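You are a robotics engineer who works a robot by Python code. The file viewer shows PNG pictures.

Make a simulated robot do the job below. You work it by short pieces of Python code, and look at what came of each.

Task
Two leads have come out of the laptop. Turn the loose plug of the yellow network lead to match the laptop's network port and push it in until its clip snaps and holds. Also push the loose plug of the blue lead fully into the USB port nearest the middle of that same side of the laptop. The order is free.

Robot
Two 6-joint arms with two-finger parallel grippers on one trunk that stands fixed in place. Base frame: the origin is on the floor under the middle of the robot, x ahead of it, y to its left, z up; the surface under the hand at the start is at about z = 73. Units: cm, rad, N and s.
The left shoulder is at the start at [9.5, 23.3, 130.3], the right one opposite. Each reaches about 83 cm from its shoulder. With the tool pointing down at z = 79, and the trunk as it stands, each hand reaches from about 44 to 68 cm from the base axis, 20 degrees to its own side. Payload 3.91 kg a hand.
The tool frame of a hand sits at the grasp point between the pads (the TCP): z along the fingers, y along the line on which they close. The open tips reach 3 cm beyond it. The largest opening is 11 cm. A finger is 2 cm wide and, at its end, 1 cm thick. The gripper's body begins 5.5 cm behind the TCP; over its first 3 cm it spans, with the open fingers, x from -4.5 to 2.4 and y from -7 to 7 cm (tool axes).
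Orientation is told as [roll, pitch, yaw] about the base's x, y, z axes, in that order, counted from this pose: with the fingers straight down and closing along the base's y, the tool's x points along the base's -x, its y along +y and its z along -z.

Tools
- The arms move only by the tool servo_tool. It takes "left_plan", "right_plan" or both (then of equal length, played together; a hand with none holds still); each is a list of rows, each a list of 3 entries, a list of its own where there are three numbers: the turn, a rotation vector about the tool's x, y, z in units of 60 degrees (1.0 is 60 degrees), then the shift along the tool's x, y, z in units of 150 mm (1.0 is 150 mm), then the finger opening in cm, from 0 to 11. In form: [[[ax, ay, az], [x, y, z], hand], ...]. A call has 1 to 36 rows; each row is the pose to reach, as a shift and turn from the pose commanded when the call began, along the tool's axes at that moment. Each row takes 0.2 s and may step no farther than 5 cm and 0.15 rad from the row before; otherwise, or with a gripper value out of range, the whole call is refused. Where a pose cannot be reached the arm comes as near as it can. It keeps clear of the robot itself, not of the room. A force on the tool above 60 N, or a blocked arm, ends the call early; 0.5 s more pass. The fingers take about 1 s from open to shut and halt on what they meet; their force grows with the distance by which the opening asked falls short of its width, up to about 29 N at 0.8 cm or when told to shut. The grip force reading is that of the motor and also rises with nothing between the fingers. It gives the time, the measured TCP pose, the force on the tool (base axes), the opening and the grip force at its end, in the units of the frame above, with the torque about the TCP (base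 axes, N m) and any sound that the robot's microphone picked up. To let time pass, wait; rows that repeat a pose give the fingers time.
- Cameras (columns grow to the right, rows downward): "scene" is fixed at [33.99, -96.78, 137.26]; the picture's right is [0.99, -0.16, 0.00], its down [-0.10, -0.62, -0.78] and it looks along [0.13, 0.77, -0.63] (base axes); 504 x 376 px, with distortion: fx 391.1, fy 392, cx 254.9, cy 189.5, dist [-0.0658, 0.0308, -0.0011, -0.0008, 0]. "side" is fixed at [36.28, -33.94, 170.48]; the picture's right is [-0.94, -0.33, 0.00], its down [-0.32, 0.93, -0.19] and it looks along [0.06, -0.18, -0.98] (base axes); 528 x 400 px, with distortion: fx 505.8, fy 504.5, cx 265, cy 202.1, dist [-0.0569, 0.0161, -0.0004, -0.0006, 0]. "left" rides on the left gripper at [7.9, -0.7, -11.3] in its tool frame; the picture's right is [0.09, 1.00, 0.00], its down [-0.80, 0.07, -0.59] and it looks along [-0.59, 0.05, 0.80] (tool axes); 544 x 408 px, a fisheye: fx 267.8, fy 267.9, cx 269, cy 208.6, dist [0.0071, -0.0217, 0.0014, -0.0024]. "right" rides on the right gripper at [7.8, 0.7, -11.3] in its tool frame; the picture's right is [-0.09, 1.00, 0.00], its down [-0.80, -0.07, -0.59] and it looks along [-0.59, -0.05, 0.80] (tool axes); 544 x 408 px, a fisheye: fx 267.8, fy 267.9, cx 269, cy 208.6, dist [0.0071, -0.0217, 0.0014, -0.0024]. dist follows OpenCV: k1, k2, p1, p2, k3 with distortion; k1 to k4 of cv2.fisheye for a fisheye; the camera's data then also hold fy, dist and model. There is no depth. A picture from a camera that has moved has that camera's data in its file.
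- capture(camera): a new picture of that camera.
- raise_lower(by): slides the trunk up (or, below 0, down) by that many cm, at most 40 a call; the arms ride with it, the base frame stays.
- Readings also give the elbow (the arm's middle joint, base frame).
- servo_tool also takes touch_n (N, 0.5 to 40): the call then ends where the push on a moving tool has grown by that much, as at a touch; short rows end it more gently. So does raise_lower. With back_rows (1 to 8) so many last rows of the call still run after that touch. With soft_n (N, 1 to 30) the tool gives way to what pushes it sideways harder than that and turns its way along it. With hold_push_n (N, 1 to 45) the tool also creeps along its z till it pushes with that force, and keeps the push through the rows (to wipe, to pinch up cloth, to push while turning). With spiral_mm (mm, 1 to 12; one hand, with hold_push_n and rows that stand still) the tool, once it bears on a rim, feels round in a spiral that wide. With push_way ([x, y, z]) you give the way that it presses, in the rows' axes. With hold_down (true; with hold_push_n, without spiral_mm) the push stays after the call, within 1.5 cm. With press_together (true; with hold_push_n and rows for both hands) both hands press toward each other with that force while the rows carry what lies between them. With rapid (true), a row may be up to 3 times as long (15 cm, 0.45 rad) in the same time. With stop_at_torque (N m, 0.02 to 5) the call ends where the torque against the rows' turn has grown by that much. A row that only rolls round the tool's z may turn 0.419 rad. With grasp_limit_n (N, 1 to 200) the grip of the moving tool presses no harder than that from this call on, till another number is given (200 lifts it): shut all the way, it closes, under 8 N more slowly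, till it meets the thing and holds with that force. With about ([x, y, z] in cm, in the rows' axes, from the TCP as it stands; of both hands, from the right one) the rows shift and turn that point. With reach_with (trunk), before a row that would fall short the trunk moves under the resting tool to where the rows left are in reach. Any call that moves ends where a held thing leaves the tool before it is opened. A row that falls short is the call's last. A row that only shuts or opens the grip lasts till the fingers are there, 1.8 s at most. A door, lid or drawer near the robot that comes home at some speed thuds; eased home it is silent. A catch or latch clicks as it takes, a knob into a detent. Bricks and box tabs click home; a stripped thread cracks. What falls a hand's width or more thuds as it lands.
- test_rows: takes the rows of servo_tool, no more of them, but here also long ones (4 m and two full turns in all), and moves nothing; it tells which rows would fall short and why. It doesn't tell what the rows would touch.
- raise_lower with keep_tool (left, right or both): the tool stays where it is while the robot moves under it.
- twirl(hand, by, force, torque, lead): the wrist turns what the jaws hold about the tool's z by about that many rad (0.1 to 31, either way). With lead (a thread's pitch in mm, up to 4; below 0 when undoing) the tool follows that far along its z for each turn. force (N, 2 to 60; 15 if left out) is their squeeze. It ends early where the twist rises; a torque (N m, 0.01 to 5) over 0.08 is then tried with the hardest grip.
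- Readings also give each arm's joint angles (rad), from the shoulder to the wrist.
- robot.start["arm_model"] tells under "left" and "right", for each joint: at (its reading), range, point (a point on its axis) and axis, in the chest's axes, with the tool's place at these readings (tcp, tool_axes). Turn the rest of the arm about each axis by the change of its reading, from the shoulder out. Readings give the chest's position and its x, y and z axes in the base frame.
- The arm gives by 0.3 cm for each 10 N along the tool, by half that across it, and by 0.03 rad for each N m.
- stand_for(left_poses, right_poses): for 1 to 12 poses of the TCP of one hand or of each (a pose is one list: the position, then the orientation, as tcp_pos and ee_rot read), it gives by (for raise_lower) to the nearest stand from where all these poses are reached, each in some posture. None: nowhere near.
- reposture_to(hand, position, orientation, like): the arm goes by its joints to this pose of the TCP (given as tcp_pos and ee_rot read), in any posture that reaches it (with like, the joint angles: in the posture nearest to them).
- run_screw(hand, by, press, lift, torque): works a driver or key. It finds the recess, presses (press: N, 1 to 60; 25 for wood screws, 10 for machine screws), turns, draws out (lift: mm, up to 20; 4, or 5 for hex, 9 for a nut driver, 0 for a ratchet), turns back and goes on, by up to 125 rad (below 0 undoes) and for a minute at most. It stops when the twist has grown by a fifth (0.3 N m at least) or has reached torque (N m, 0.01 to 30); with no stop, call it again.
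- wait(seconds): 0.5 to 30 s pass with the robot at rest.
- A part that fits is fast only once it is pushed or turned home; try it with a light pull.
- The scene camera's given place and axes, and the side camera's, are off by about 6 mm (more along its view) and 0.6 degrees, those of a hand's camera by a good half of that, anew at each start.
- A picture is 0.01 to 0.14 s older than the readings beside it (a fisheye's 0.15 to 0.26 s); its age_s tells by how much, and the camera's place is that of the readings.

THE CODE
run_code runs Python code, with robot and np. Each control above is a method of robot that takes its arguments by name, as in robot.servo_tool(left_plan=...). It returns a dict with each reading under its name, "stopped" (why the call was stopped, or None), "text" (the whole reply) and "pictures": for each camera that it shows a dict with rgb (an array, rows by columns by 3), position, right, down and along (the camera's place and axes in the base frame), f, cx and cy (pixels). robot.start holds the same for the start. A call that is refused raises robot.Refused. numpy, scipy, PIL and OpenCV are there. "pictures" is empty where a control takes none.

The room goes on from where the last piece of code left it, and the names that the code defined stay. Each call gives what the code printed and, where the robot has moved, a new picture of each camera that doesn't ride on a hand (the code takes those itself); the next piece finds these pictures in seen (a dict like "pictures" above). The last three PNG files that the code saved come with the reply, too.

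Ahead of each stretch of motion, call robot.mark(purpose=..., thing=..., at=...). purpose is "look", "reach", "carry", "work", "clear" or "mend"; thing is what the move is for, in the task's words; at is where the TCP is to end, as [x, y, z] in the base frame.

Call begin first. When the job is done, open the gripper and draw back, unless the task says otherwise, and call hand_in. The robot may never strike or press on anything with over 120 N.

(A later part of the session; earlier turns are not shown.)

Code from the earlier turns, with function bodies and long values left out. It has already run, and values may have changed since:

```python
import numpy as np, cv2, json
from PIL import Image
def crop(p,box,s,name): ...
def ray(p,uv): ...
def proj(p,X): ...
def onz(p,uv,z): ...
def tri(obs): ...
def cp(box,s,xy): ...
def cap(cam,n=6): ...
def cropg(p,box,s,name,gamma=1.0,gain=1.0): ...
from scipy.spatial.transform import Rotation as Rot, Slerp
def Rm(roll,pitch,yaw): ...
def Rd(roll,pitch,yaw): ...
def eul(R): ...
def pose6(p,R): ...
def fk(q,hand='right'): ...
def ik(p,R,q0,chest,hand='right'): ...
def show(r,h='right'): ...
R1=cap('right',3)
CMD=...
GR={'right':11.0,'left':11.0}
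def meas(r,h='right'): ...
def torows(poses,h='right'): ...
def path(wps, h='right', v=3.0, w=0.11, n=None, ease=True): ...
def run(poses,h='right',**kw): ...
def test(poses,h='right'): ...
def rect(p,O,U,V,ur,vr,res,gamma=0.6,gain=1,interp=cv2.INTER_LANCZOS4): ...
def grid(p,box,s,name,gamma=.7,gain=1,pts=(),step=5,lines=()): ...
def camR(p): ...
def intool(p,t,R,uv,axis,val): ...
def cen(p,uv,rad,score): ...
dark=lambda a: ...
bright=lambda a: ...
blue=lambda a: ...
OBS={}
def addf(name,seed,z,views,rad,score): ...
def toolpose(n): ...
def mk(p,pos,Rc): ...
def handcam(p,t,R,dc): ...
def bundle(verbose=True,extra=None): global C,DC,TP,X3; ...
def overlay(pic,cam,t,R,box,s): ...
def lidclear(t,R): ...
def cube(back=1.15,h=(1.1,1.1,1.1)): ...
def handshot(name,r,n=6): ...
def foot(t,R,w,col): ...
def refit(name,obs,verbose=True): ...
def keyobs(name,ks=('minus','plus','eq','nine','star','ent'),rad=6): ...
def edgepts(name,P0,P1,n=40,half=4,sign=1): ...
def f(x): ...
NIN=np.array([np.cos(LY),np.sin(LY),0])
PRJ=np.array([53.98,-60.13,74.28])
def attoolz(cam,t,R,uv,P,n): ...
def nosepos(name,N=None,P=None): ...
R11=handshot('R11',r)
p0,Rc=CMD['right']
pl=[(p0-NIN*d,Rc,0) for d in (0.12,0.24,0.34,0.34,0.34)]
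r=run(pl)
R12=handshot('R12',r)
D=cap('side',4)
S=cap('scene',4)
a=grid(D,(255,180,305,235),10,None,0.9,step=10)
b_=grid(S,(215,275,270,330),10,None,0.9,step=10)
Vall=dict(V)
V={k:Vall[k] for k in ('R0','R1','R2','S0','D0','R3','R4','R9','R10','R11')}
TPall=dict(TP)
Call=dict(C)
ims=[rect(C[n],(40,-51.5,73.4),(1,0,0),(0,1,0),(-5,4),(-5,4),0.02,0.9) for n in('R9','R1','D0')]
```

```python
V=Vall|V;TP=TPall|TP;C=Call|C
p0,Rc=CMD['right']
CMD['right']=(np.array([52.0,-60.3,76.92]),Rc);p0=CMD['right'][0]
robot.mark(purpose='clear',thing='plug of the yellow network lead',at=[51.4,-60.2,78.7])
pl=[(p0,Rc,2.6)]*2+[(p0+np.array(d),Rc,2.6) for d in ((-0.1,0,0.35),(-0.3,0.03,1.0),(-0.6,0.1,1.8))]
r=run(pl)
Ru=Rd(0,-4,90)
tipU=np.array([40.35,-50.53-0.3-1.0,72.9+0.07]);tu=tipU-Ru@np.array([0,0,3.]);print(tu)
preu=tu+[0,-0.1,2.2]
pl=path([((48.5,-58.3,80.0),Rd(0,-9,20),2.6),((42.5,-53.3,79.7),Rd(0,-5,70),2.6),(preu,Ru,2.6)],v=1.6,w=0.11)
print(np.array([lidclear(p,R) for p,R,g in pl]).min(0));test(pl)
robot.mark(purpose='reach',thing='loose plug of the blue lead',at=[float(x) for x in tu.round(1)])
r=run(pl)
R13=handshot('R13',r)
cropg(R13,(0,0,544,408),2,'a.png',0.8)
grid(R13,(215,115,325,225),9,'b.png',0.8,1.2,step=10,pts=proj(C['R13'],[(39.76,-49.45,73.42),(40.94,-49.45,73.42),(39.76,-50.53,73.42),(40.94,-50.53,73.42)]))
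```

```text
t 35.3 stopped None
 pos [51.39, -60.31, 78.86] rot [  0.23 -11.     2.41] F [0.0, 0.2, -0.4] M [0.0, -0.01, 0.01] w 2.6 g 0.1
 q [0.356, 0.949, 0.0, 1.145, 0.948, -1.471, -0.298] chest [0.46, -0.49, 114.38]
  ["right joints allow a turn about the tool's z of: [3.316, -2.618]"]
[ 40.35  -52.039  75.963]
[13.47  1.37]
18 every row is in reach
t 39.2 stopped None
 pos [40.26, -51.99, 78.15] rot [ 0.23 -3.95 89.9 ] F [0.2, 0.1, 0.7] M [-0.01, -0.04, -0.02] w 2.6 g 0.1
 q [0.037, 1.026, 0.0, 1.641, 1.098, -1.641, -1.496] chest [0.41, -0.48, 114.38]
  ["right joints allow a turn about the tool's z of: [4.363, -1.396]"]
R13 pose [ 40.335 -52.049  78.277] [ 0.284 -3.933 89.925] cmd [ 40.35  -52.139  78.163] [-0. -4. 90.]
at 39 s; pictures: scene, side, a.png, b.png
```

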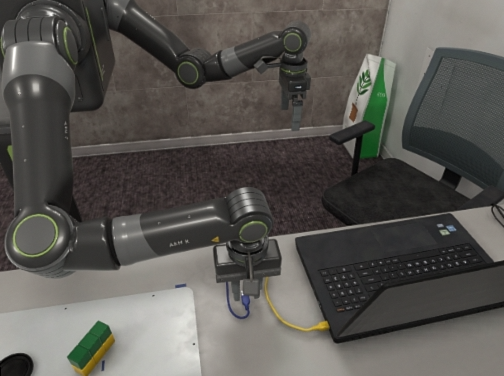

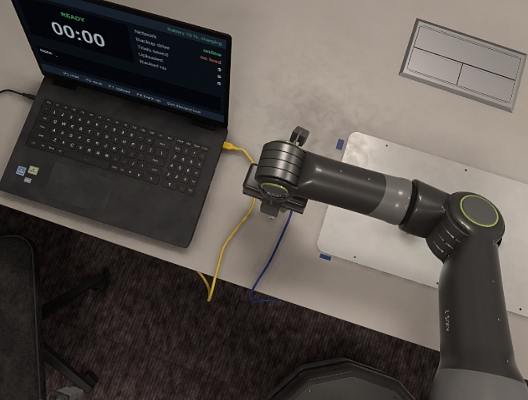

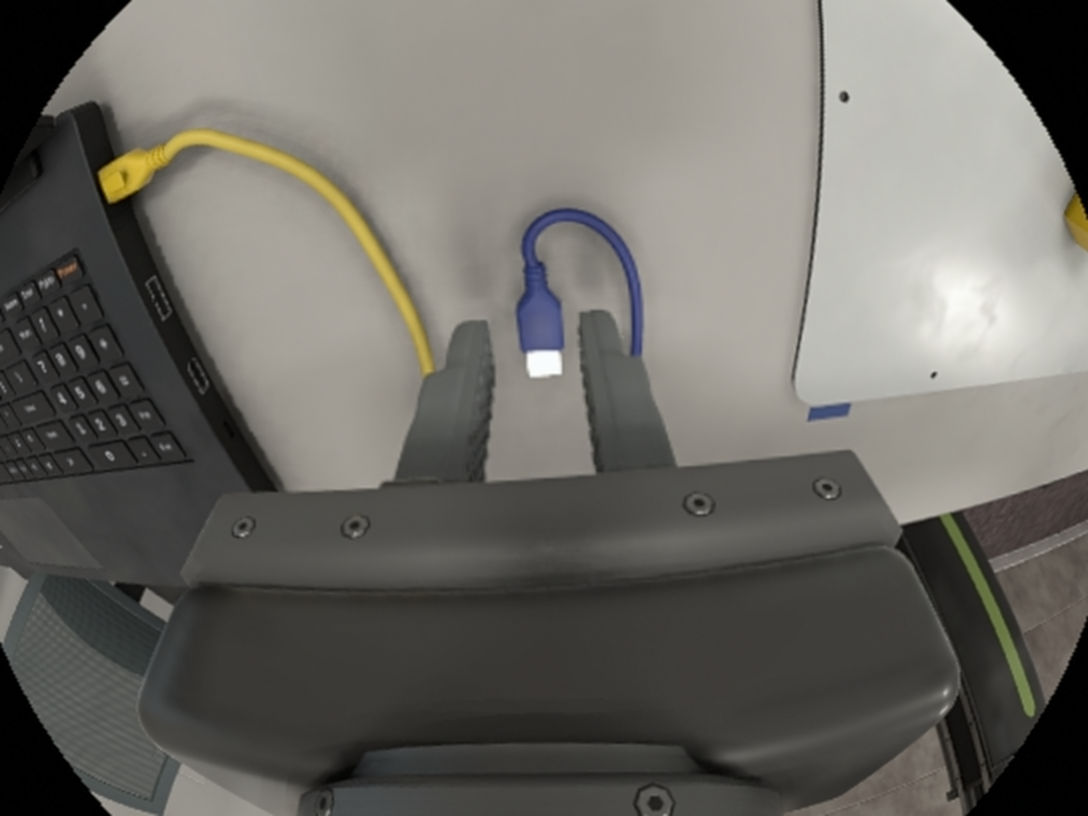

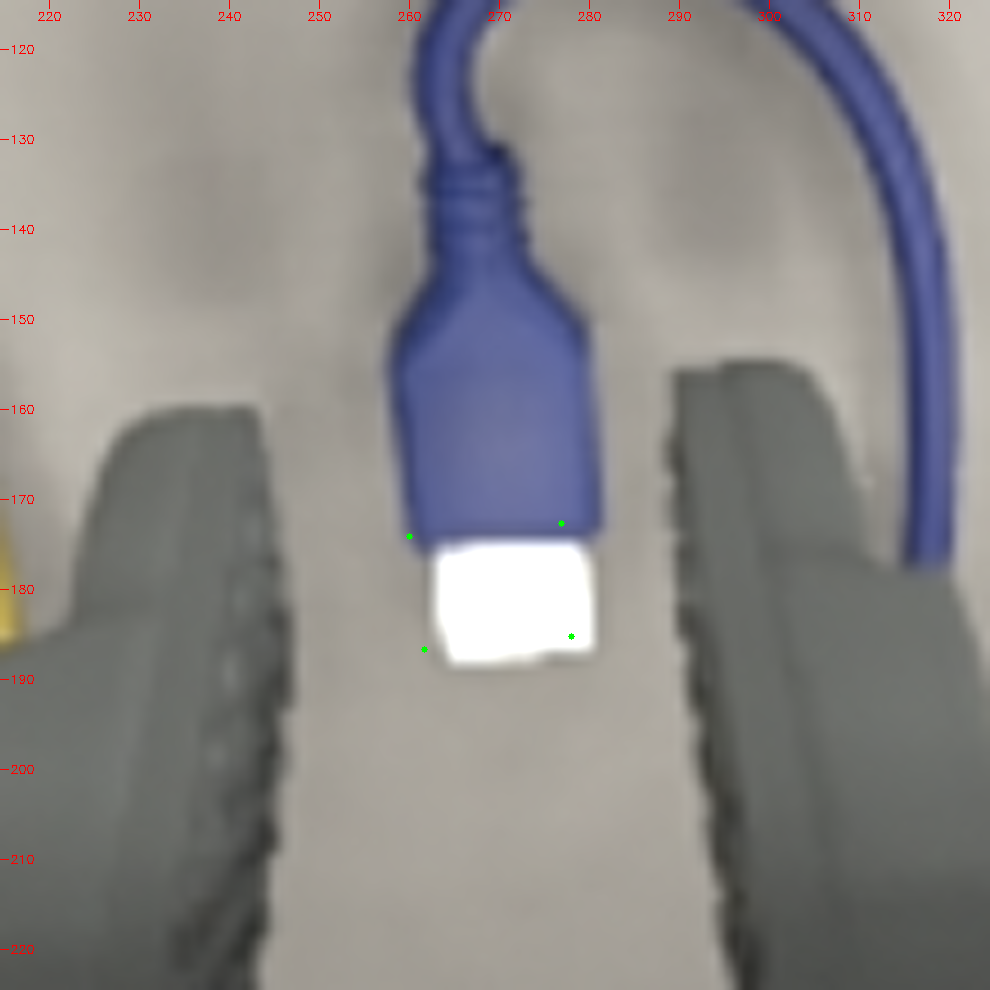

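```python
Vall=dict(V);TPall=dict(TP);Call=dict(C)
V={k:Vall[k] for k in ('R0','R1','R2','S0','D0','R3','R4','R9','R10','R11','R13')}
for k in ('minus','plus','eq','ent','nine','zero'): OBS[k]['R13']=cen(R13,proj(C['R13'],X3[k]),4,bright)
for k in ('dot1','dot2'): OBS[k]['R13']=cen(R13,proj(C['R13'],X3[k]),5,dark)
OBS['tape1']['R13']=cen(R13,proj(C['R13'],X3['tape1']),16,blue)
OBS['hdmic']['R13']=(79.3,148.7);OBS['usbc']['R13']=(98.8,187)
OBS['uFm']['R13']=(280.4,186.7);OBS['uFp']['R13']=(264.0,188.3)
OBS.pop('uRm');OBS.pop('uRp')
bundle(False)
for k in ('uFm','uFp','usbc','hdmic','rjc','tape1','dot1','minus'): print(k,X3[k],{v:tuple((proj(C[v],X3[k])-OBS[k][v]).round(1).tolist()) for v in OBS[k]})
print(TP['R13'][0],np.degrees(eul(TP['R13'][1])),DC)
V=Vall|V;TP=TPall|TP;C=Call|C
ims=[rect(C[n],(40,-51.5,73.4),(1,0,0),(0,1,0),(-2,3),(-4,3),0.01,0.9) for n in('R9','R13')]
Image.fromarray(np.hstack(ims)).save('a.png')
grid(R13,(60,125,130,230),10,'b.png',0.5,1.4,step=10,pts=proj(C['R13'],[X3['hdmic'],X3['usbc']]))
```

```text
uFm [ 39.698 -49.306  73.288] {'R9': (0.1, -0.4), 'S0': (0.3, -0.0), 'R1': (0.0, 0.0), 'R13': (-0.3, 0.1)}
uFp [ 40.864 -49.404  73.414] {'R9': (-0.0, 0.1), 'S0': (-0.4, -0.0), 'R1': (0.0, 0.1), 'R13': (0.1, -0.1)}
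usbc [ 53.678 -51.74   74.171] {'R2': (-0.0, -0.2), 'R3': (0.2, -0.0), 'R9': (-0.0, 0.1), 'R10': (-0.2, 0.1), 'R11': (-0.1, -0.0), 'R13': (-0.1, 0.4)}
hdmic [ 53.798 -55.354  74.196] {'R2': (0.1, -0.0), 'R3': (0.0, 0.1), 'R9': (-0.0, -0.0), 'R10': (-0.1, -0.1), 'R11': (0.3, -0.1), 'R13': (-0.4, -0.4)}
rjc [ 53.984 -60.121  74.244] {'R2': (-0.3, -0.4), 'R3': (-0.2, 0.3), 'R9': (0.1, 0.1)}
tape1 [ 27.797 -45.815  72.794] {'R0': (-0.0, -0.3), 'R1': (0.0, 0.2), 'S0': (0.1, -0.1), 'R13': (0.1, -0.1)}
dot1 [ 22.472 -47.69   73.144] {'R0': (-0.1, -0.1), 'R1': (-0.1, -0.0), 'S0': (-0.0, 0.2), 'R3': (-0.1, -0.2), 'R13': (-0.1, 0.4)}
minus [ 56.923 -56.313  75.187] {'R2': (0.3, 0.1), 'S0': (-0.2, -0.1), 'D0': (-0.1, 0.1), 'R3': (-0.1, -0.1), 'R4': (0.1, -0.0), 'R11': (0.0, -0.0), 'R13': (-0.1, -0.1)}
[ 40.396 -52.161  78.297] [ 0.321 -3.918 89.459] [ 0.056  0.006 -0.163 -0.007  0.001  0.001]
at 39 s; pictures: a.png, b.png
```

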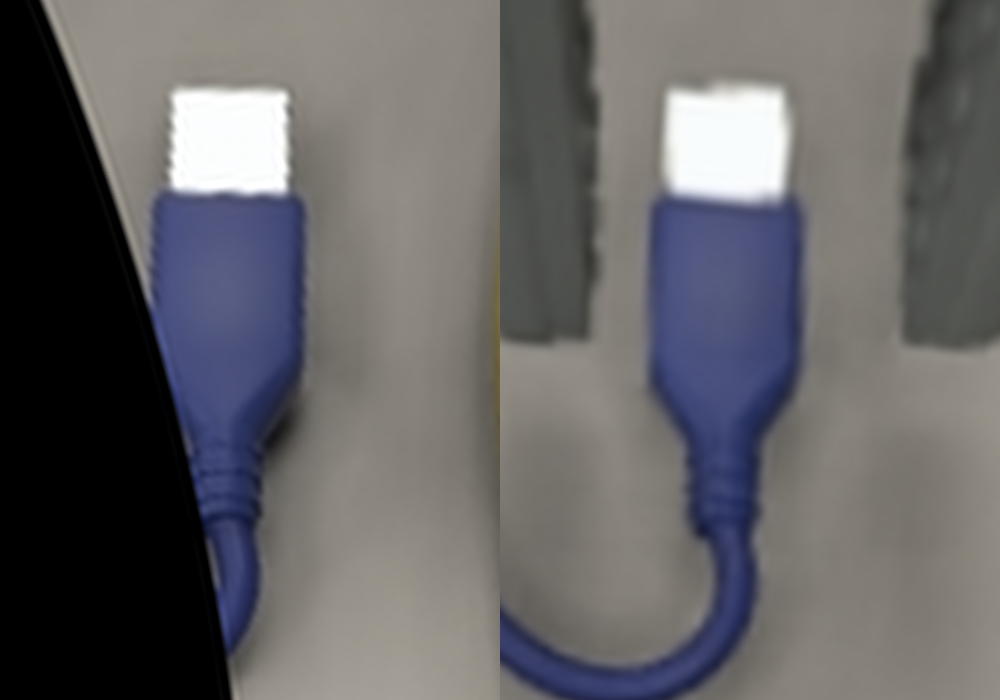

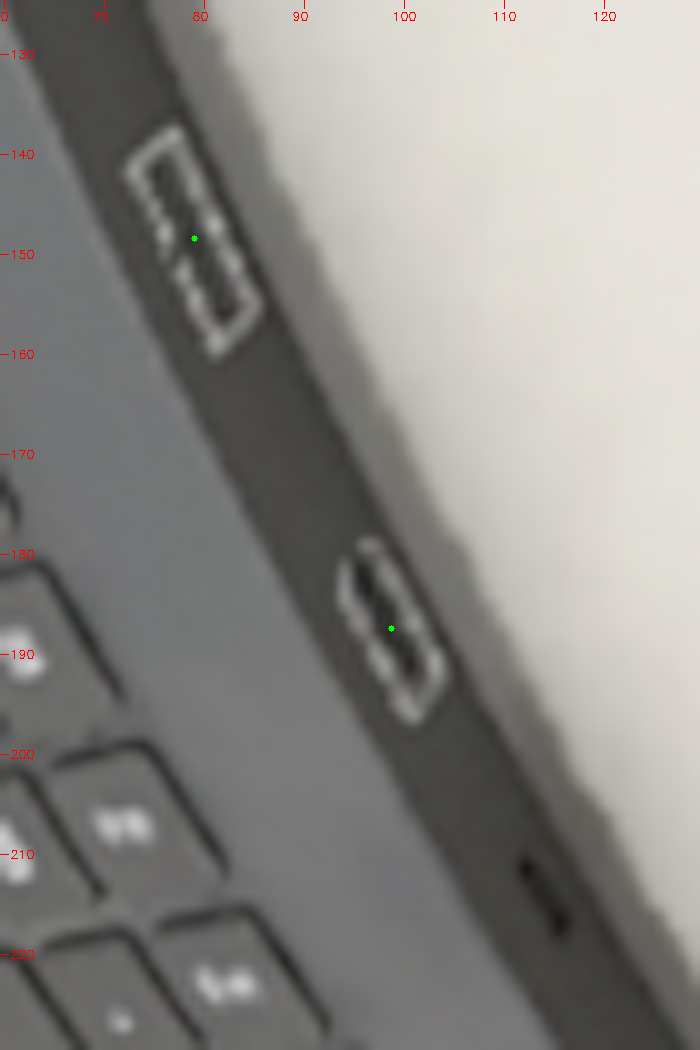

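```python
p0,Rc=CMD['right']
Rc2=Rot.from_rotvec(np.radians(-0.28)*np.array([0,1.,0])).as_matrix()@Rc
print(np.degrees(eul(Rc2)))
pl=[(p0+np.array([-0.14*k,0.16*k,-d]),Rc2,2.3) for k,d in ((0.4,0.35),(0.8,0.85),(1,1.35),(1,1.7),(1,1.95),(1,2.1),(1,2.22),(1,2.33))]
r=run(pl,touch_n=3)
R14=handshot('R14',r)
refit('R14',keyobs('R14',('minus','plus','eq','ent','nine','zero'),4)|{k:cen(R14,proj(C['R14'],X3[k]),5,dark) for k in('dot1','dot2')})
grid(R14,(215,125,325,225),9,'b.png',0.8,1.2,step=10,pts=proj(C['R14'],[X3['uFm'],X3['uFp']]))
S=cap('scene',4);grid(S,(215,265,280,330),14,'a.png',0.8,step=10)
```

```text
[-0.281 -4.    90.02 ]
t 41.5 stopped stopped in row 8 (right hand): the force on the tool changed by as much as was asked; the commanded pose now lies on the row's line, as far along as the tool got
 pos [40.3, -51.99, 76.09] rot [-0.11 -3.9  89.9 ] F [0.2, -1.3, 1.0] M [-0.02, 0.02, 0.0] w 2.32 g 0.1
 q [0.03, 0.976, 0.0, 1.611, 1.042, -1.614, -1.527] chest [0.32, -0.35, 114.47]
  ["right joints allow a turn about the tool's z of: [4.538, -1.396]", "stopped in row 8 (right hand): the force on the tool changed by as much as was asked; the commanded pose now lies on the row's line, as far along as the tool got"]
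R14 pose [ 40.302 -51.909  76.083] [-0.043 -3.933 89.917] cmd [ 40.3  -51.99  76.09] [-0.115 -3.896 89.897]
R14 refit [ 40.321 -51.961  76.047] [-0.047 -3.928 89.977] shift [ 0.019 -0.052 -0.037] res 0.2248656854225715
at 42 s; pictures: scene, side, b.png, a.png
```

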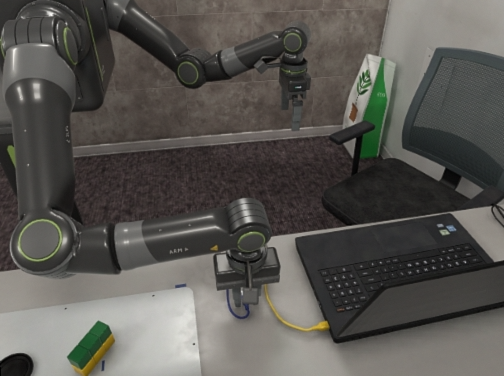

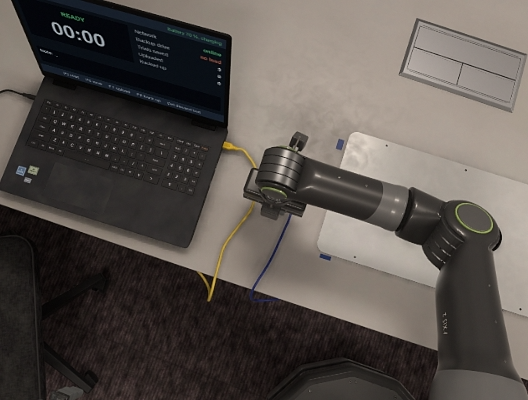

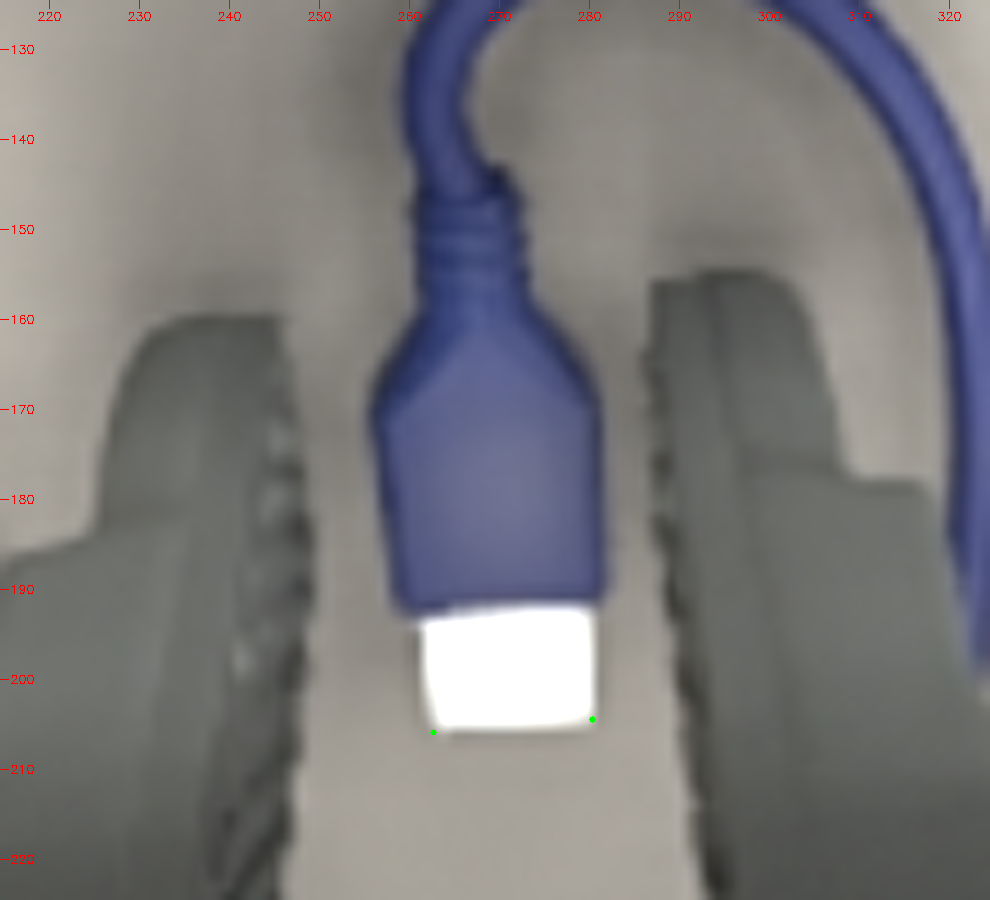

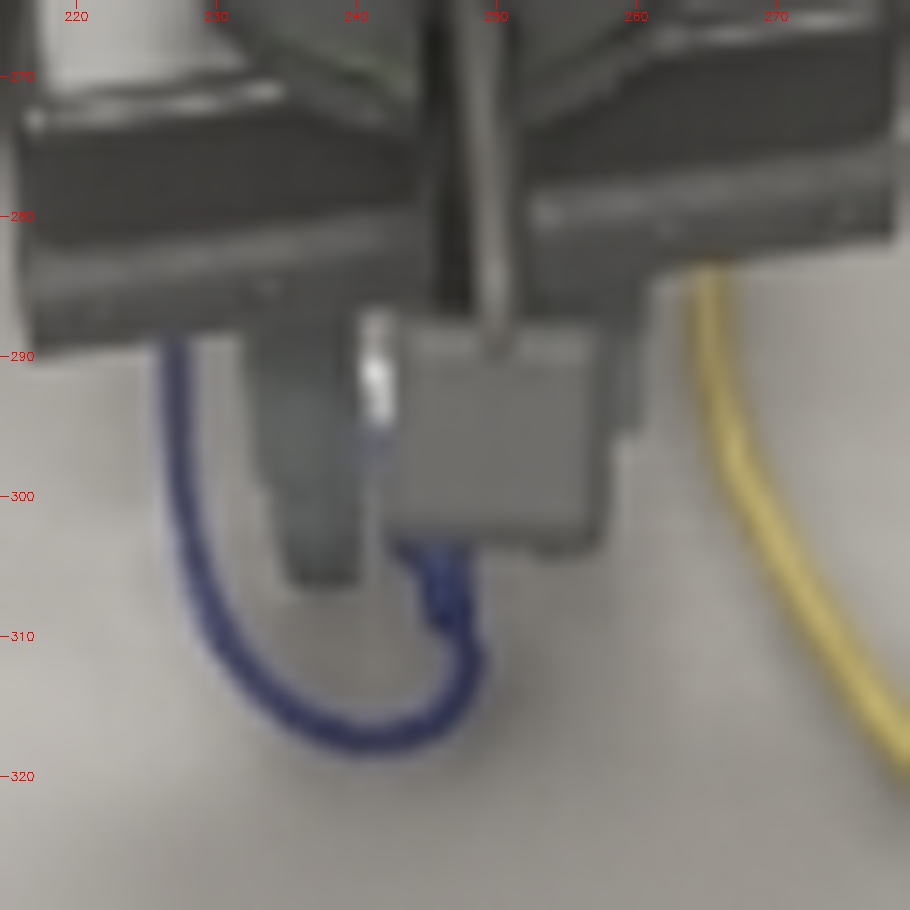

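```python
CMD['right']=(np.array([40.31,-51.96,76.06]),Rd(-0.05,-3.93,89.93));p0,Rc=CMD['right']
p1=p0+[-0.04,0,0.05]
r=run([(p1,Rc,0)]*4)
R15=handshot('R15',r)
refit('R15',keyobs('R15',('minus','plus','eq','ent','nine','zero'),4)|{k:cen(R15,proj(C['R15'],X3[k]),5,dark) for k in('dot1','dot2')})
a=grid(R14,(240,150,300,215),10,None,0.8,1.0,step=5);b_=grid(R15,(240,150,300,215),10,None,0.8,1.0,step=5)
Image.fromarray(np.hstack([a,b_])).save('a.png')
```

```text
t 42.9 stopped None
 pos [40.24, -51.92, 76.17] rot [ 0.06 -4.07 89.95] F [-1.1, -0.4, 0.0] M [-0.01, 0.03, 0.03] w 1.43 g 29.5
 q [0.028, 0.979, 0.0, 1.613, 1.047, -1.614, -1.525] chest [0.34, -0.36, 114.47]
  ["right joints allow a turn about the tool's z of: [4.538, -1.396]"]
R15 pose [ 40.298 -51.961  76.131] [ 0.038 -4.004 89.944] cmd [ 40.27 -51.96  76.11] [-0.05 -3.93 89.93]
R15 refit [ 40.252 -51.923  76.078] [ 0.026 -3.993 90.033] shift [-0.046  0.039 -0.053] res 0.12224341998017962
at 43 s; pictures: scene, side, a.png
```

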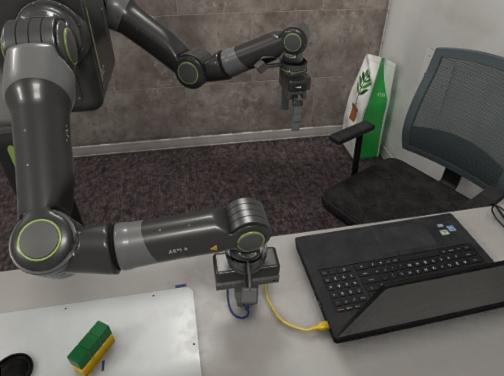

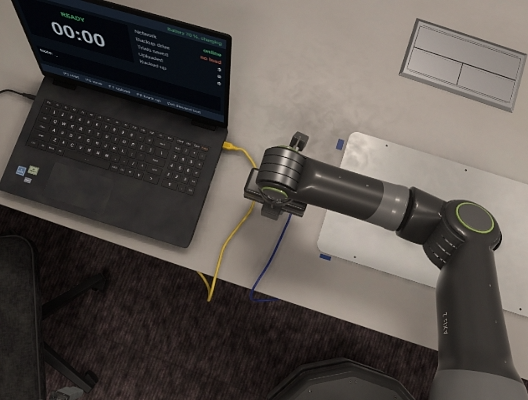

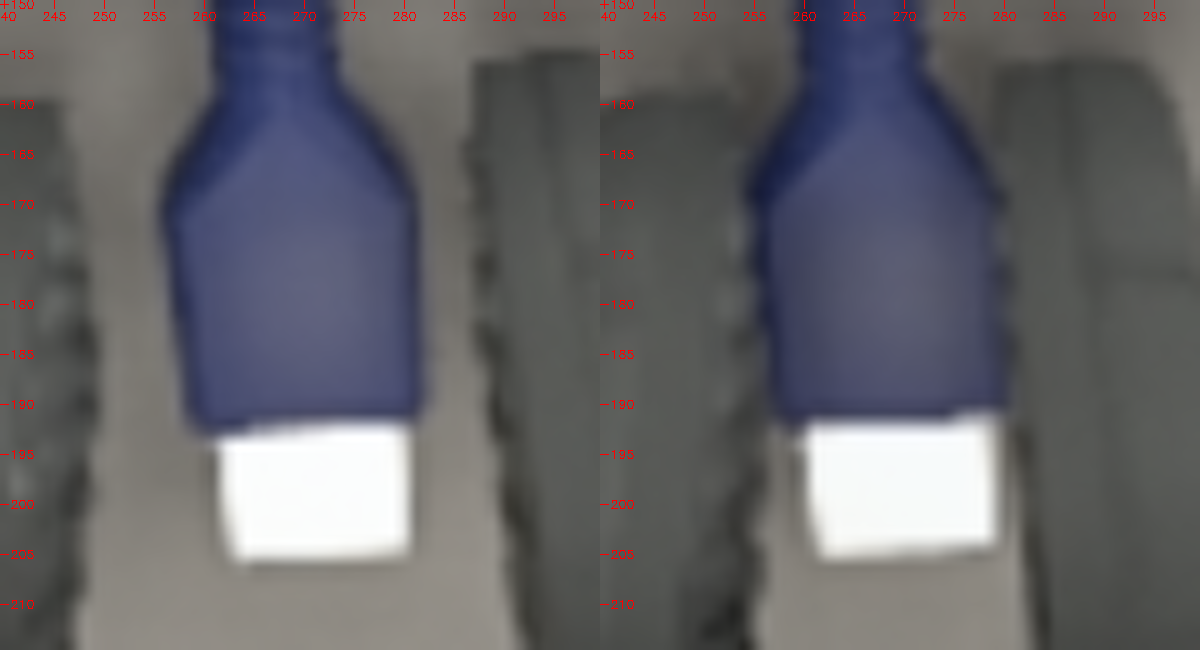

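```python
t,R=TP['R15']
q=[R.T@(onz(C['R15'],uv,73.38)-t) for uv in((261.6,205.4),(279.2,204.3),(260.2,191.8),(279,191.0))];print(np.array(q))
dnU=R.T@np.array([0,0,-1.]);TOPU=(q[0]+q[1])/2;NU=TOPU+0.225*dnU;print(NU,dnU)
PU=np.array([53.66,-51.75,74.17])
Ri=Rd(0,-4.0,2.37);tpre=PU-1.0*NIN-Ri@NU;print(tpre)
CMD['right']=(t.copy(),Rd(0.03,-4.0,89.97))
pl=path([((40.8,-51.9,77.6),Rd(0,-4,84),0),((45.2,-52.5,77.9),Rd(0,-4,42),0),(tpre,Ri,0)],v=1.0,w=0.105)
test(pl)
robot.mark(purpose='carry',thing='plug of the blue lead',at=[float(x) for x in tpre.round(1)])
r=run(pl)
R16=handshot('R16',r)
cropg(R16,(0,0,544,408),2,'a.png',0.8)
grid(R16,(240,170,300,235),16,'b.png',0.6,1.3,step=5,pts=[proj(C['R16'],PU)])
grid(R16,(140,190,360,245),6,'c.png',0.5,1.4,step=10,pts=proj(C['R16'],[X3['hdmic'],X3['usbc']]))
```

```text
[[-2.377 -0.61   2.87 ]
 [-2.399  0.552  2.872]
 [-1.258 -0.58   2.792]
 [-1.313  0.61   2.796]]
[-2.372 -0.029  3.096] [ 0.07  -0.     0.998]
[ 50.079 -51.869  77.093]
20 every row is in reach
t 45.6 stopped stopped in row 12 (right hand): the held thing left the tool; the commanded pose is now the measured one
 pos [44.23, -52.46, 78.02] rot [ 0.   -4.24 49.05] F [1.2, 0.9, 0.4] M [-0.02, -0.03, 0.01] w 0.0 g 21.9
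 q [0.147, 0.951, 0.0, 1.539, 1.0, -1.644, -0.841] chest [0.33, -0.36, 114.47]
  ["right joints allow a turn about the tool's z of: [3.84, -2.094]", 'stopped in row 12 (right hand): the held thing left the tool; the commanded pose is now the measured one']
R16 pose [ 44.329 -52.471  77.956] [ 0.006 -4.153 49.113] cmd [ 44.23 -52.46  78.02] [-0.    -4.24  49.045]
at 46 s; pictures: scene, side, a.png, b.png, c.png
```

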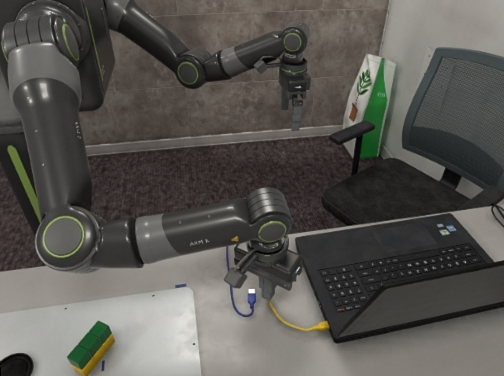

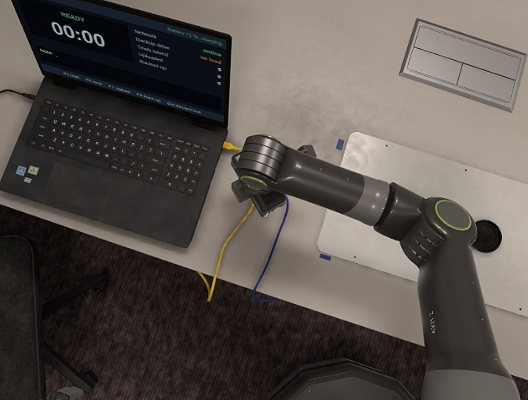

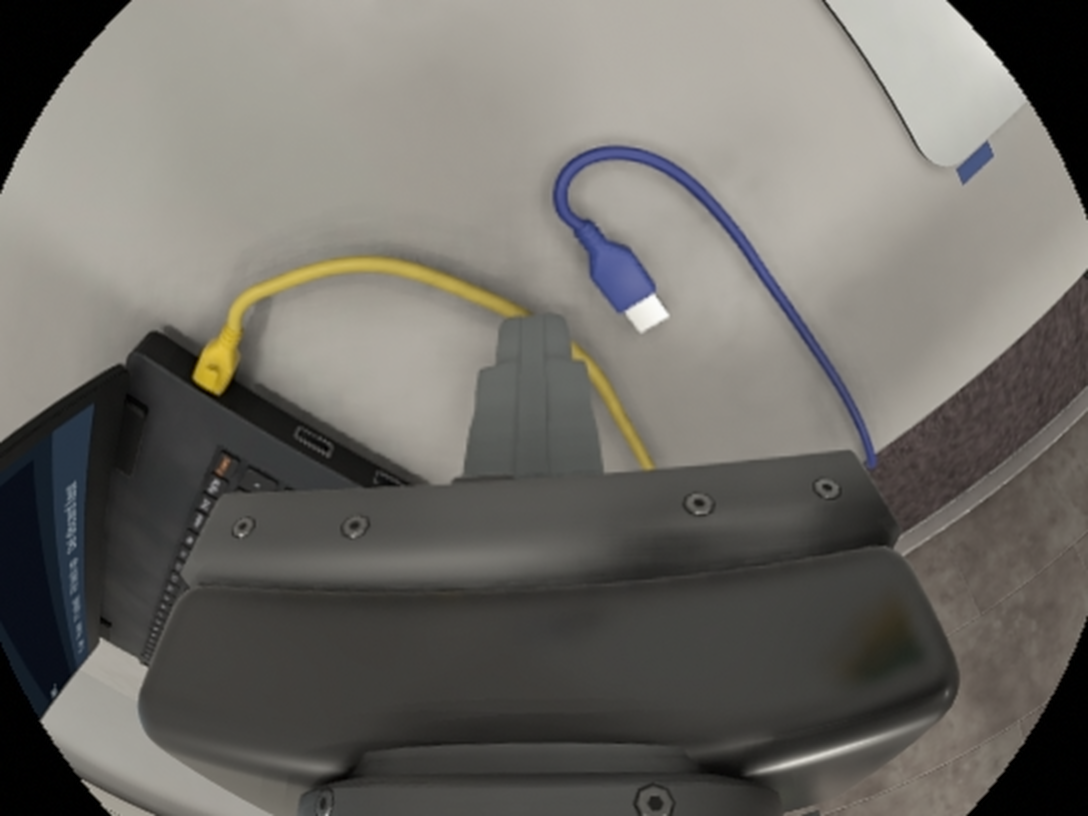

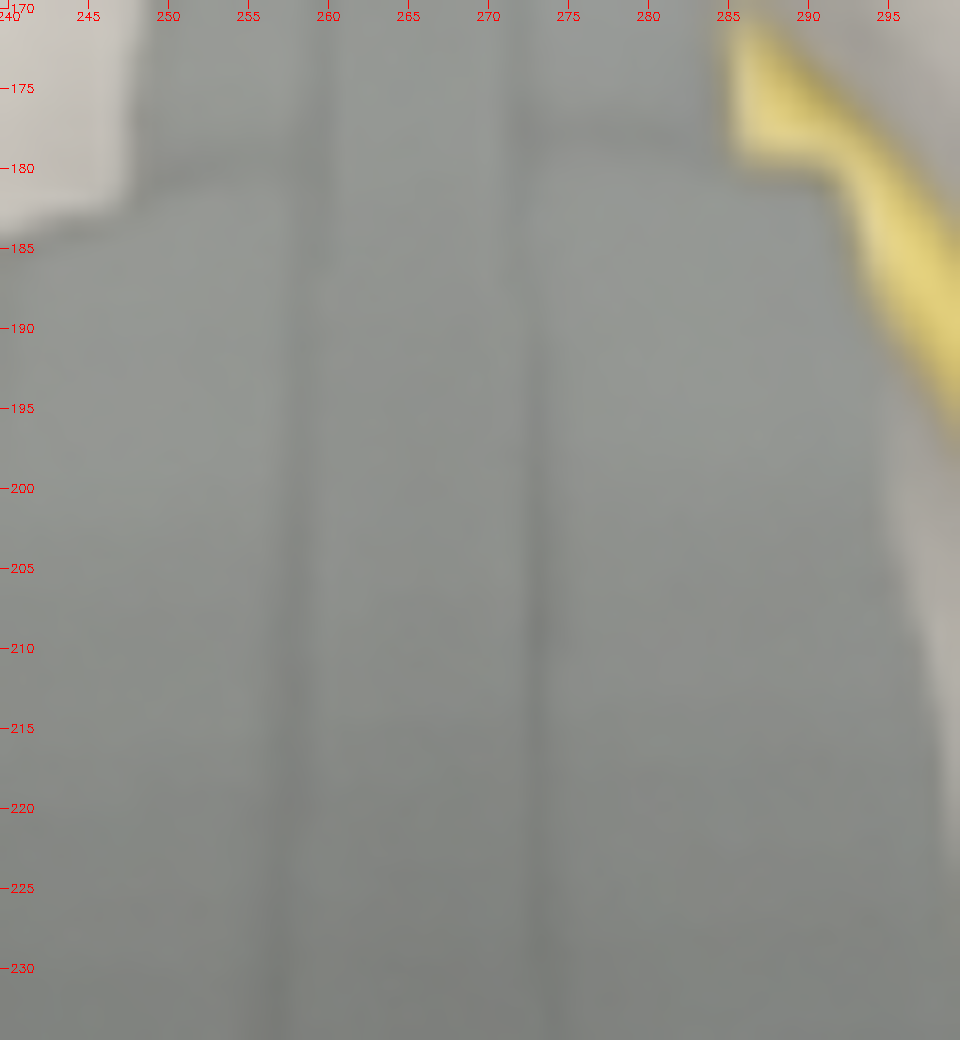

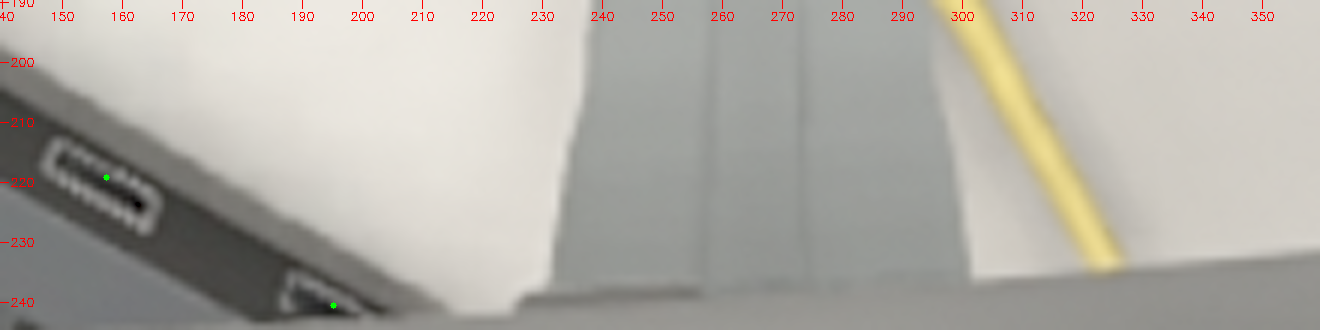

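```python
refit('R16',{k:cen(R16,proj(C['R16'],X3[k]),rad,sc) for k,rad,sc in(('tape1',16,blue),('orange',6,lambda a:a[...,0]-a[...,2]))}|{'hdmic':(156.7,220.5)})
def cablex(name,y,x0,z,score,hw=1.0,axis=0):
    xs=np.arange(x0-hw,x0+hw,0.02)
    X=np.stack([xs,np.full_like(xs,y),np.full_like(xs,z)],1) if axis==0 else np.stack([np.full_like(xs,y),xs,np.full_like(xs,z)],1)
    uv=proj(C[name],X).astype(np.float32);im=cv2.remap(V[name]['f32'],uv[None,:,0],uv[None,:,1],cv2.INTER_CUBIC)[0]
    s=score(im);s=s-np.median(np.r_[s[:10],s[-10:]]);m=s>0.5*s.max();return xs[m].mean(),m.sum()*.02
yel=lambda a:(a[...,0]-a[...,2])/a.sum(-1);blu=lambda a:(a[...,2]-a[...,0])/a.sum(-1)
for z in (72.9,73.1,73.3):
    print('z',z)
    print(' yellow initial, y=-54 ',[ (n,np.round(cablex(n,-54,43.0,z,yel),2)) for n in('R2','R3','R1','R0')])
    print(' yellow loop x=46.8',[ (n,np.round(cablex(n,46.8,-60.5,z,yel,axis=1),2)) for n in('R2','R3','R4')])
    print(' yellow now y=-55',[ (n,np.round(cablex(n,-55,44.3,z,yel,1.3),2)) for n in('R11','R12','R13','R14','R16')])
    print(' blue loop x=39',[ (n,np.round(cablex(n,39,-55.3,z,blu,axis=1),2)) for n in('R3','R13','R14','R0')])
grid(R16,(270,95,350,180),12,'a.png',0.8,1.0,step=5)
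S=cap('scene',4);grid(S,(220,270,285,330),14,'b.png',0.8,step=10)
```

```text
R16 refit [ 44.312 -52.455  77.854] [ 0.041 -4.139 49.071] shift [-0.017  0.016 -0.101] res 0.40201489099467835
z 72.9
code39:8: RuntimeWarning: invalid value encountered in divide
  yel=lambda a:(a[...,0]-a[...,2])/a.sum(-1);blu=lambda a:(a[...,2]-a[...,0])/a.sum(-1)
code39:7: RuntimeWarning: Mean of empty slice.
  s=score(im);s=s-np.median(np.r_[s[:10],s[-10:]]);m=s>0.5*s.max();return xs[m].mean(),m.sum()*.02
numpy/_core/_methods.py:144: RuntimeWarning: invalid value encountered in scalar divide
  ret = ret.dtype.type(ret / rcount)
 yellow initial, y=-54  [('R2', array([nan,  0.])), ('R3', array([43.14,  0.54])), ('R1', array([43.53,  0.72])), ('R0', array([43.45,  0.76]))]
 yellow loop x=46.8 [('R2', array([-61.09,   0.6 ])), ('R3', array([-60.82,   0.58])), ('R4', array([-60.91,   0.56]))]
 yellow now y=-55 [('R11', array([45.36,  0.46])), ('R12', array([45.34,  0.5 ])), ('R13', array([45.39,  0.4 ])), ('R14', array([45.4 ,  0.38])), ('R16', array([45.39,  0.4 ]))]
 blue loop x=39 [('R3', array([-55.13,   0.4 ])), ('R13', array([-55.21,   0.4 ])), ('R14', array([-55.18,   0.42])), ('R0', array([-55.32,   0.42]))]
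z 73.1
 yellow initial, y=-54  [('R2', array([nan,  0.])), ('R3', array([43.15,  0.52])), ('R1', array([43.39,  0.8 ])), ('R0', array([43.36,  0.78]))]
 yellow loop x=46.8 [('R2', array([-61.04,   0.58])), ('R3', array([-60.89,   0.56])), ('R4', array([-60.93,   0.56]))]
 yellow now y=-55 [('R11', array([45.32,  0.54])), ('R12', array([45.29,  0.56])), ('R13', array([45.35,  0.48])), ('R14', array([45.35,  0.48])), ('R16', array([45.34,  0.5 ]))]
 blue loop x=39 [('R3', array([-55.25,   0.4 ])), ('R13', array([-55.27,   0.4 ])), ('R14', array([-55.26,   0.42])), ('R0', array([-55.27,   0.44]))]
z 73.3
 yellow initial, y=-54  [('R2', array([nan,  0.])), ('R3', array([43.15,  0.52])), ('R1', array([43.23,  0.8 ])), ('R0', array([43.25,  0.8 ]))]
 yellow loop x=46.8 [('R2', array([-60.97,   0.56])), ('R3', array([-60.95,   0.56])), ('R4', array([-60.95,   0.56]))]
 yellow now y=-55 [('R11', array([45.26,  0.58])), ('R12', array([45.22,  0.58])), ('R13', array([45.28,  0.58])), ('R14', array([45.28,  0.58])), ('R16', array([45.28,  0.58]))]
 blue loop x=39 [('R3', array([-55.39,   0.4 ])), ('R13', array([-55.33,   0.4 ])), ('R14', array([-55.33,   0.4 ])), ('R0', array([-55.23,   0.44]))]
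at 46 s; pictures: a.png, b.png
```

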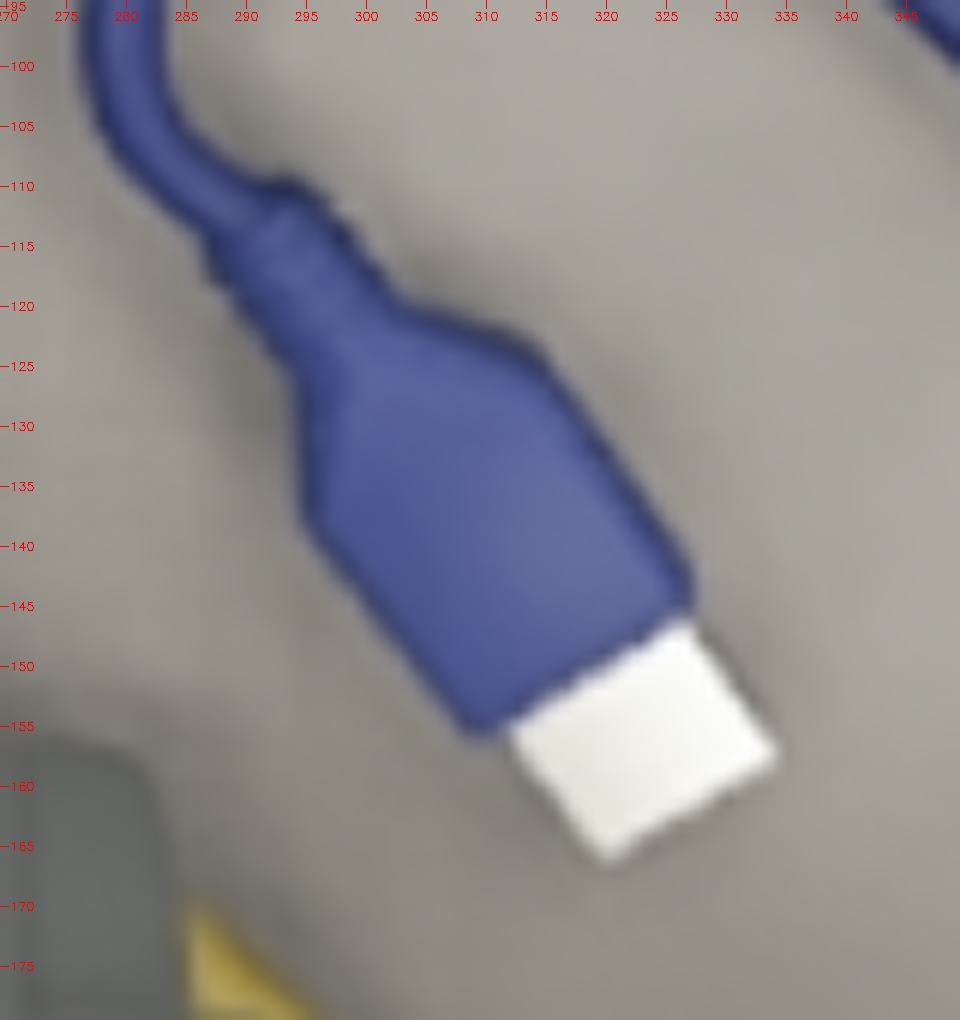

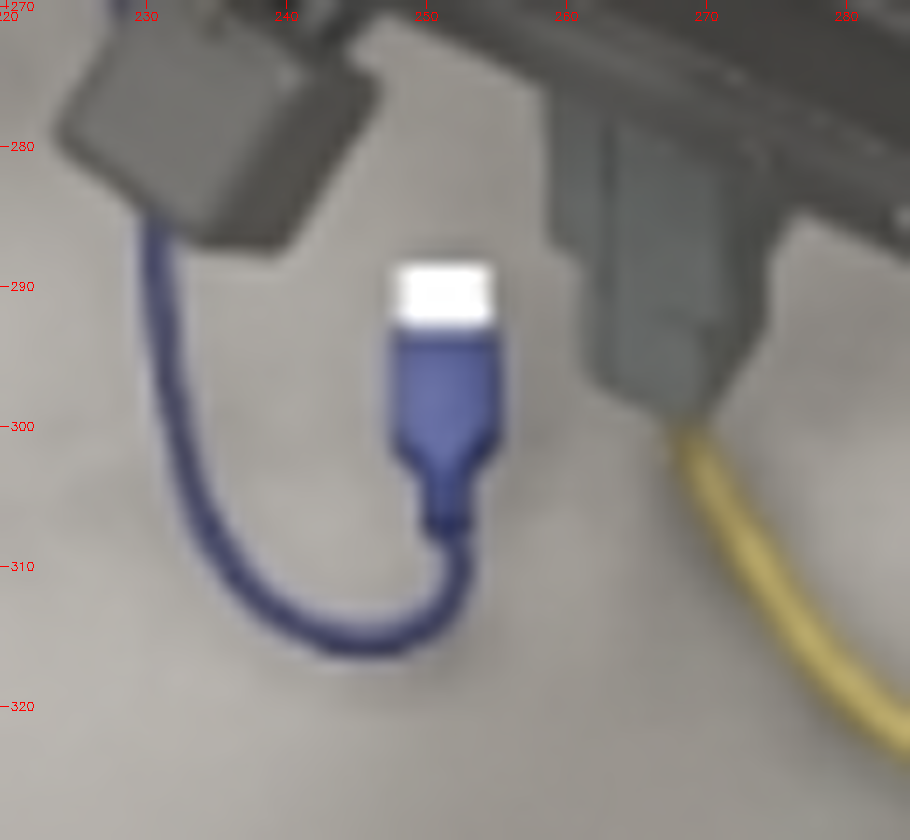

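```python
Sx=dict(C['S0']);Sx['f32']=S['f32']
for n,a,b_ in [('Fm',(334.3,157.2),(247.7,288.4)),('Fp',(320.3,166.3),(254.6,288.4)),('Rm',(326.3,146),(247.9,293.1)),('Rp',(312,155.3),(254.7,293.1)),('neck',(290.5,111.5),(251.6,307.8))]:
    print(n,tri([(C['R16'],a),(Sx,b_)]),onz(C['R16'],a,73.55 if n!='neck' else 73.33))
Fm,Fp,Rm_,Rp=[onz(C['R16'],a,73.55) for a in((334.3,157.2),(320.3,166.3),(326.3,146),(312,155.3))];nk=onz(C['R16'],(290.5,111.5),73.33)
fU=(Fm+Fp)/2-nk;fU[2]=0;print('len',np.linalg.norm(fU));fU/=np.linalg.norm(fU);yawU=np.degrees(np.arctan2(fU[1],fU[0]));e=Fm-Fp;print(yawU,np.degrees(np.arctan2(e[1],e[0]))-90,np.linalg.norm(e))
Ru=Rd(0,0,yawU);tipU=(Fm+Fp)/2-(1.2+0.22+1.0)*fU;tipU[2]=73.0;tu=tipU+[0,0,3.0];print(tu)
im=rect(C['R16'],(45,-57.3,73.3),(1,0,0),(0,1,0),(-8,2),(0,10),0.01,0.9).copy()
for sg in(1,-1):
    Q=np.array([tu+Ru@np.array([x,sg*(2.05/2+y),3]) for x,y in((1,0),(1,1),(-1,1),(-1,0))])
    cv2.polylines(im,[np.stack([(Q[:,0]-37)/.01,(-47.3-Q[:,1])/.01],1).astype(np.int32)],True,(255,0,0),1)
Image.fromarray(im).save('a.png')
```

```text
Fm (array([ 40.995, -49.746,  74.213]), [array([-0.,  0.]), array([-0.,  0.])]) [ 41.126 -49.345  73.55 ]
Fp (array([ 42.466, -49.048,  72.919]), [array([0. , 0.7]), array([-0.1,  0.2])]) [ 42.256 -49.471  73.55 ]
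Rm (array([ 40.938, -50.467,  73.7  ]), [array([ 0.1, -0.3]), array([ 0.1, -0.1])]) [ 40.984 -50.376  73.55 ]
Rp (array([ 42.305, -50.141,  72.896]), [array([-0.1,  0.5]), array([-0.1,  0.2])]) [ 42.101 -50.515  73.55 ]
neck (array([ 41.125, -53.55 ,  73.133]), [array([-0.3,  0.6]), array([-0.2,  0.1])]) [ 41.048 -53.625  73.33 ]
len 4.2660171874479405
81.32915281633221 83.66782820205043 1.1369073346326315
[ 41.326 -51.8    76.   ]
at 46 s; pictures: a.png
```

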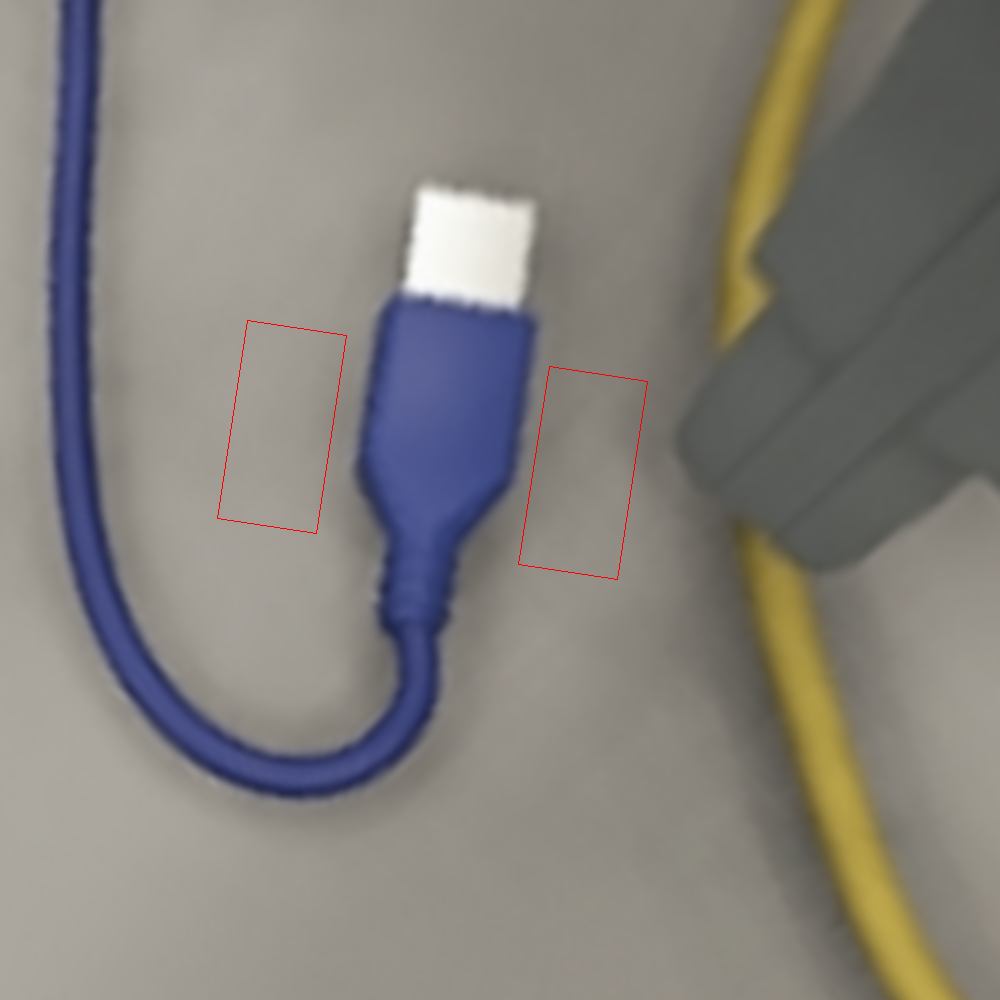

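```python
CMD['right']=(np.array([44.3,-52.46,77.95]),Rd(0.01,-4.17,49.08));GR['right']=0.0
yawU=81.8;Ru=Rd(0,0,yawU);tu=np.array([41.37,-51.78,76.0])
pl=path([((42.2,-52.0,77.8),Rd(0,-1,73),2.3),(tu+[0,0,1.0],Ru,2.3)],v=0.8,w=0.11)
pl=[(p,R,2.3) for p,R,g in pl]
pl+=[(tu+[0,0,d],Ru,2.3) for d in (0.65,0.35,0.15,0.0,-0.12,-0.24)]
test(pl)
robot.mark(purpose='mend',thing='loose plug of the blue lead, slipped from the fingers',at=[float(x) for x in tu.round(1)])
r=run(pl,touch_n=5)
R17=handshot('R17',r)
KS=('minus','plus','eq','ent','nine','zero')
def autorefit(n): refit(n,keyobs(n,KS,4)|{k:cen(V[n],proj(C[n],X3[k]),5,dark) for k in('dot1','dot2')})
autorefit('R17')
grid(R17,(225,135,315,220),11,'b.png',0.8,1.1,step=10)
```

```text
14 every row is in reach
t 49.1 stopped stopped in row 14 (right hand): the force on the tool changed by as much as was asked; the commanded pose now lies on the row's line, as far along as the tool got
 pos [41.34, -51.7, 76.09] rot [-0.06  0.11 81.42] F [-0.6, -0.2, 0.8] M [0.03, -0.05, 0.02] w 2.31 g 0.0
 q [0.068, 0.927, 0.0, 1.621, 0.925, -1.665, -1.363] chest [0.33, -0.33, 114.47]
  ["right joints allow a turn about the tool's z of: [4.363, -1.571]", "stopped in row 14 (right hand): the force on the tool changed by as much as was asked; the commanded pose now lies on the row's line, as far along as the tool got"]
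R17 pose [ 41.321 -51.786  75.999] [ 0.007  0.17  81.435] cmd [ 41.34 -51.7   76.09] [-0.057  0.115 81.417]
R17 refit [ 41.361 -51.748  75.987] [ 0.029  0.149 81.457] shift [ 0.04   0.038 -0.013] res 0.30022483843083597
at 49 s; pictures: scene, side, b.png
```

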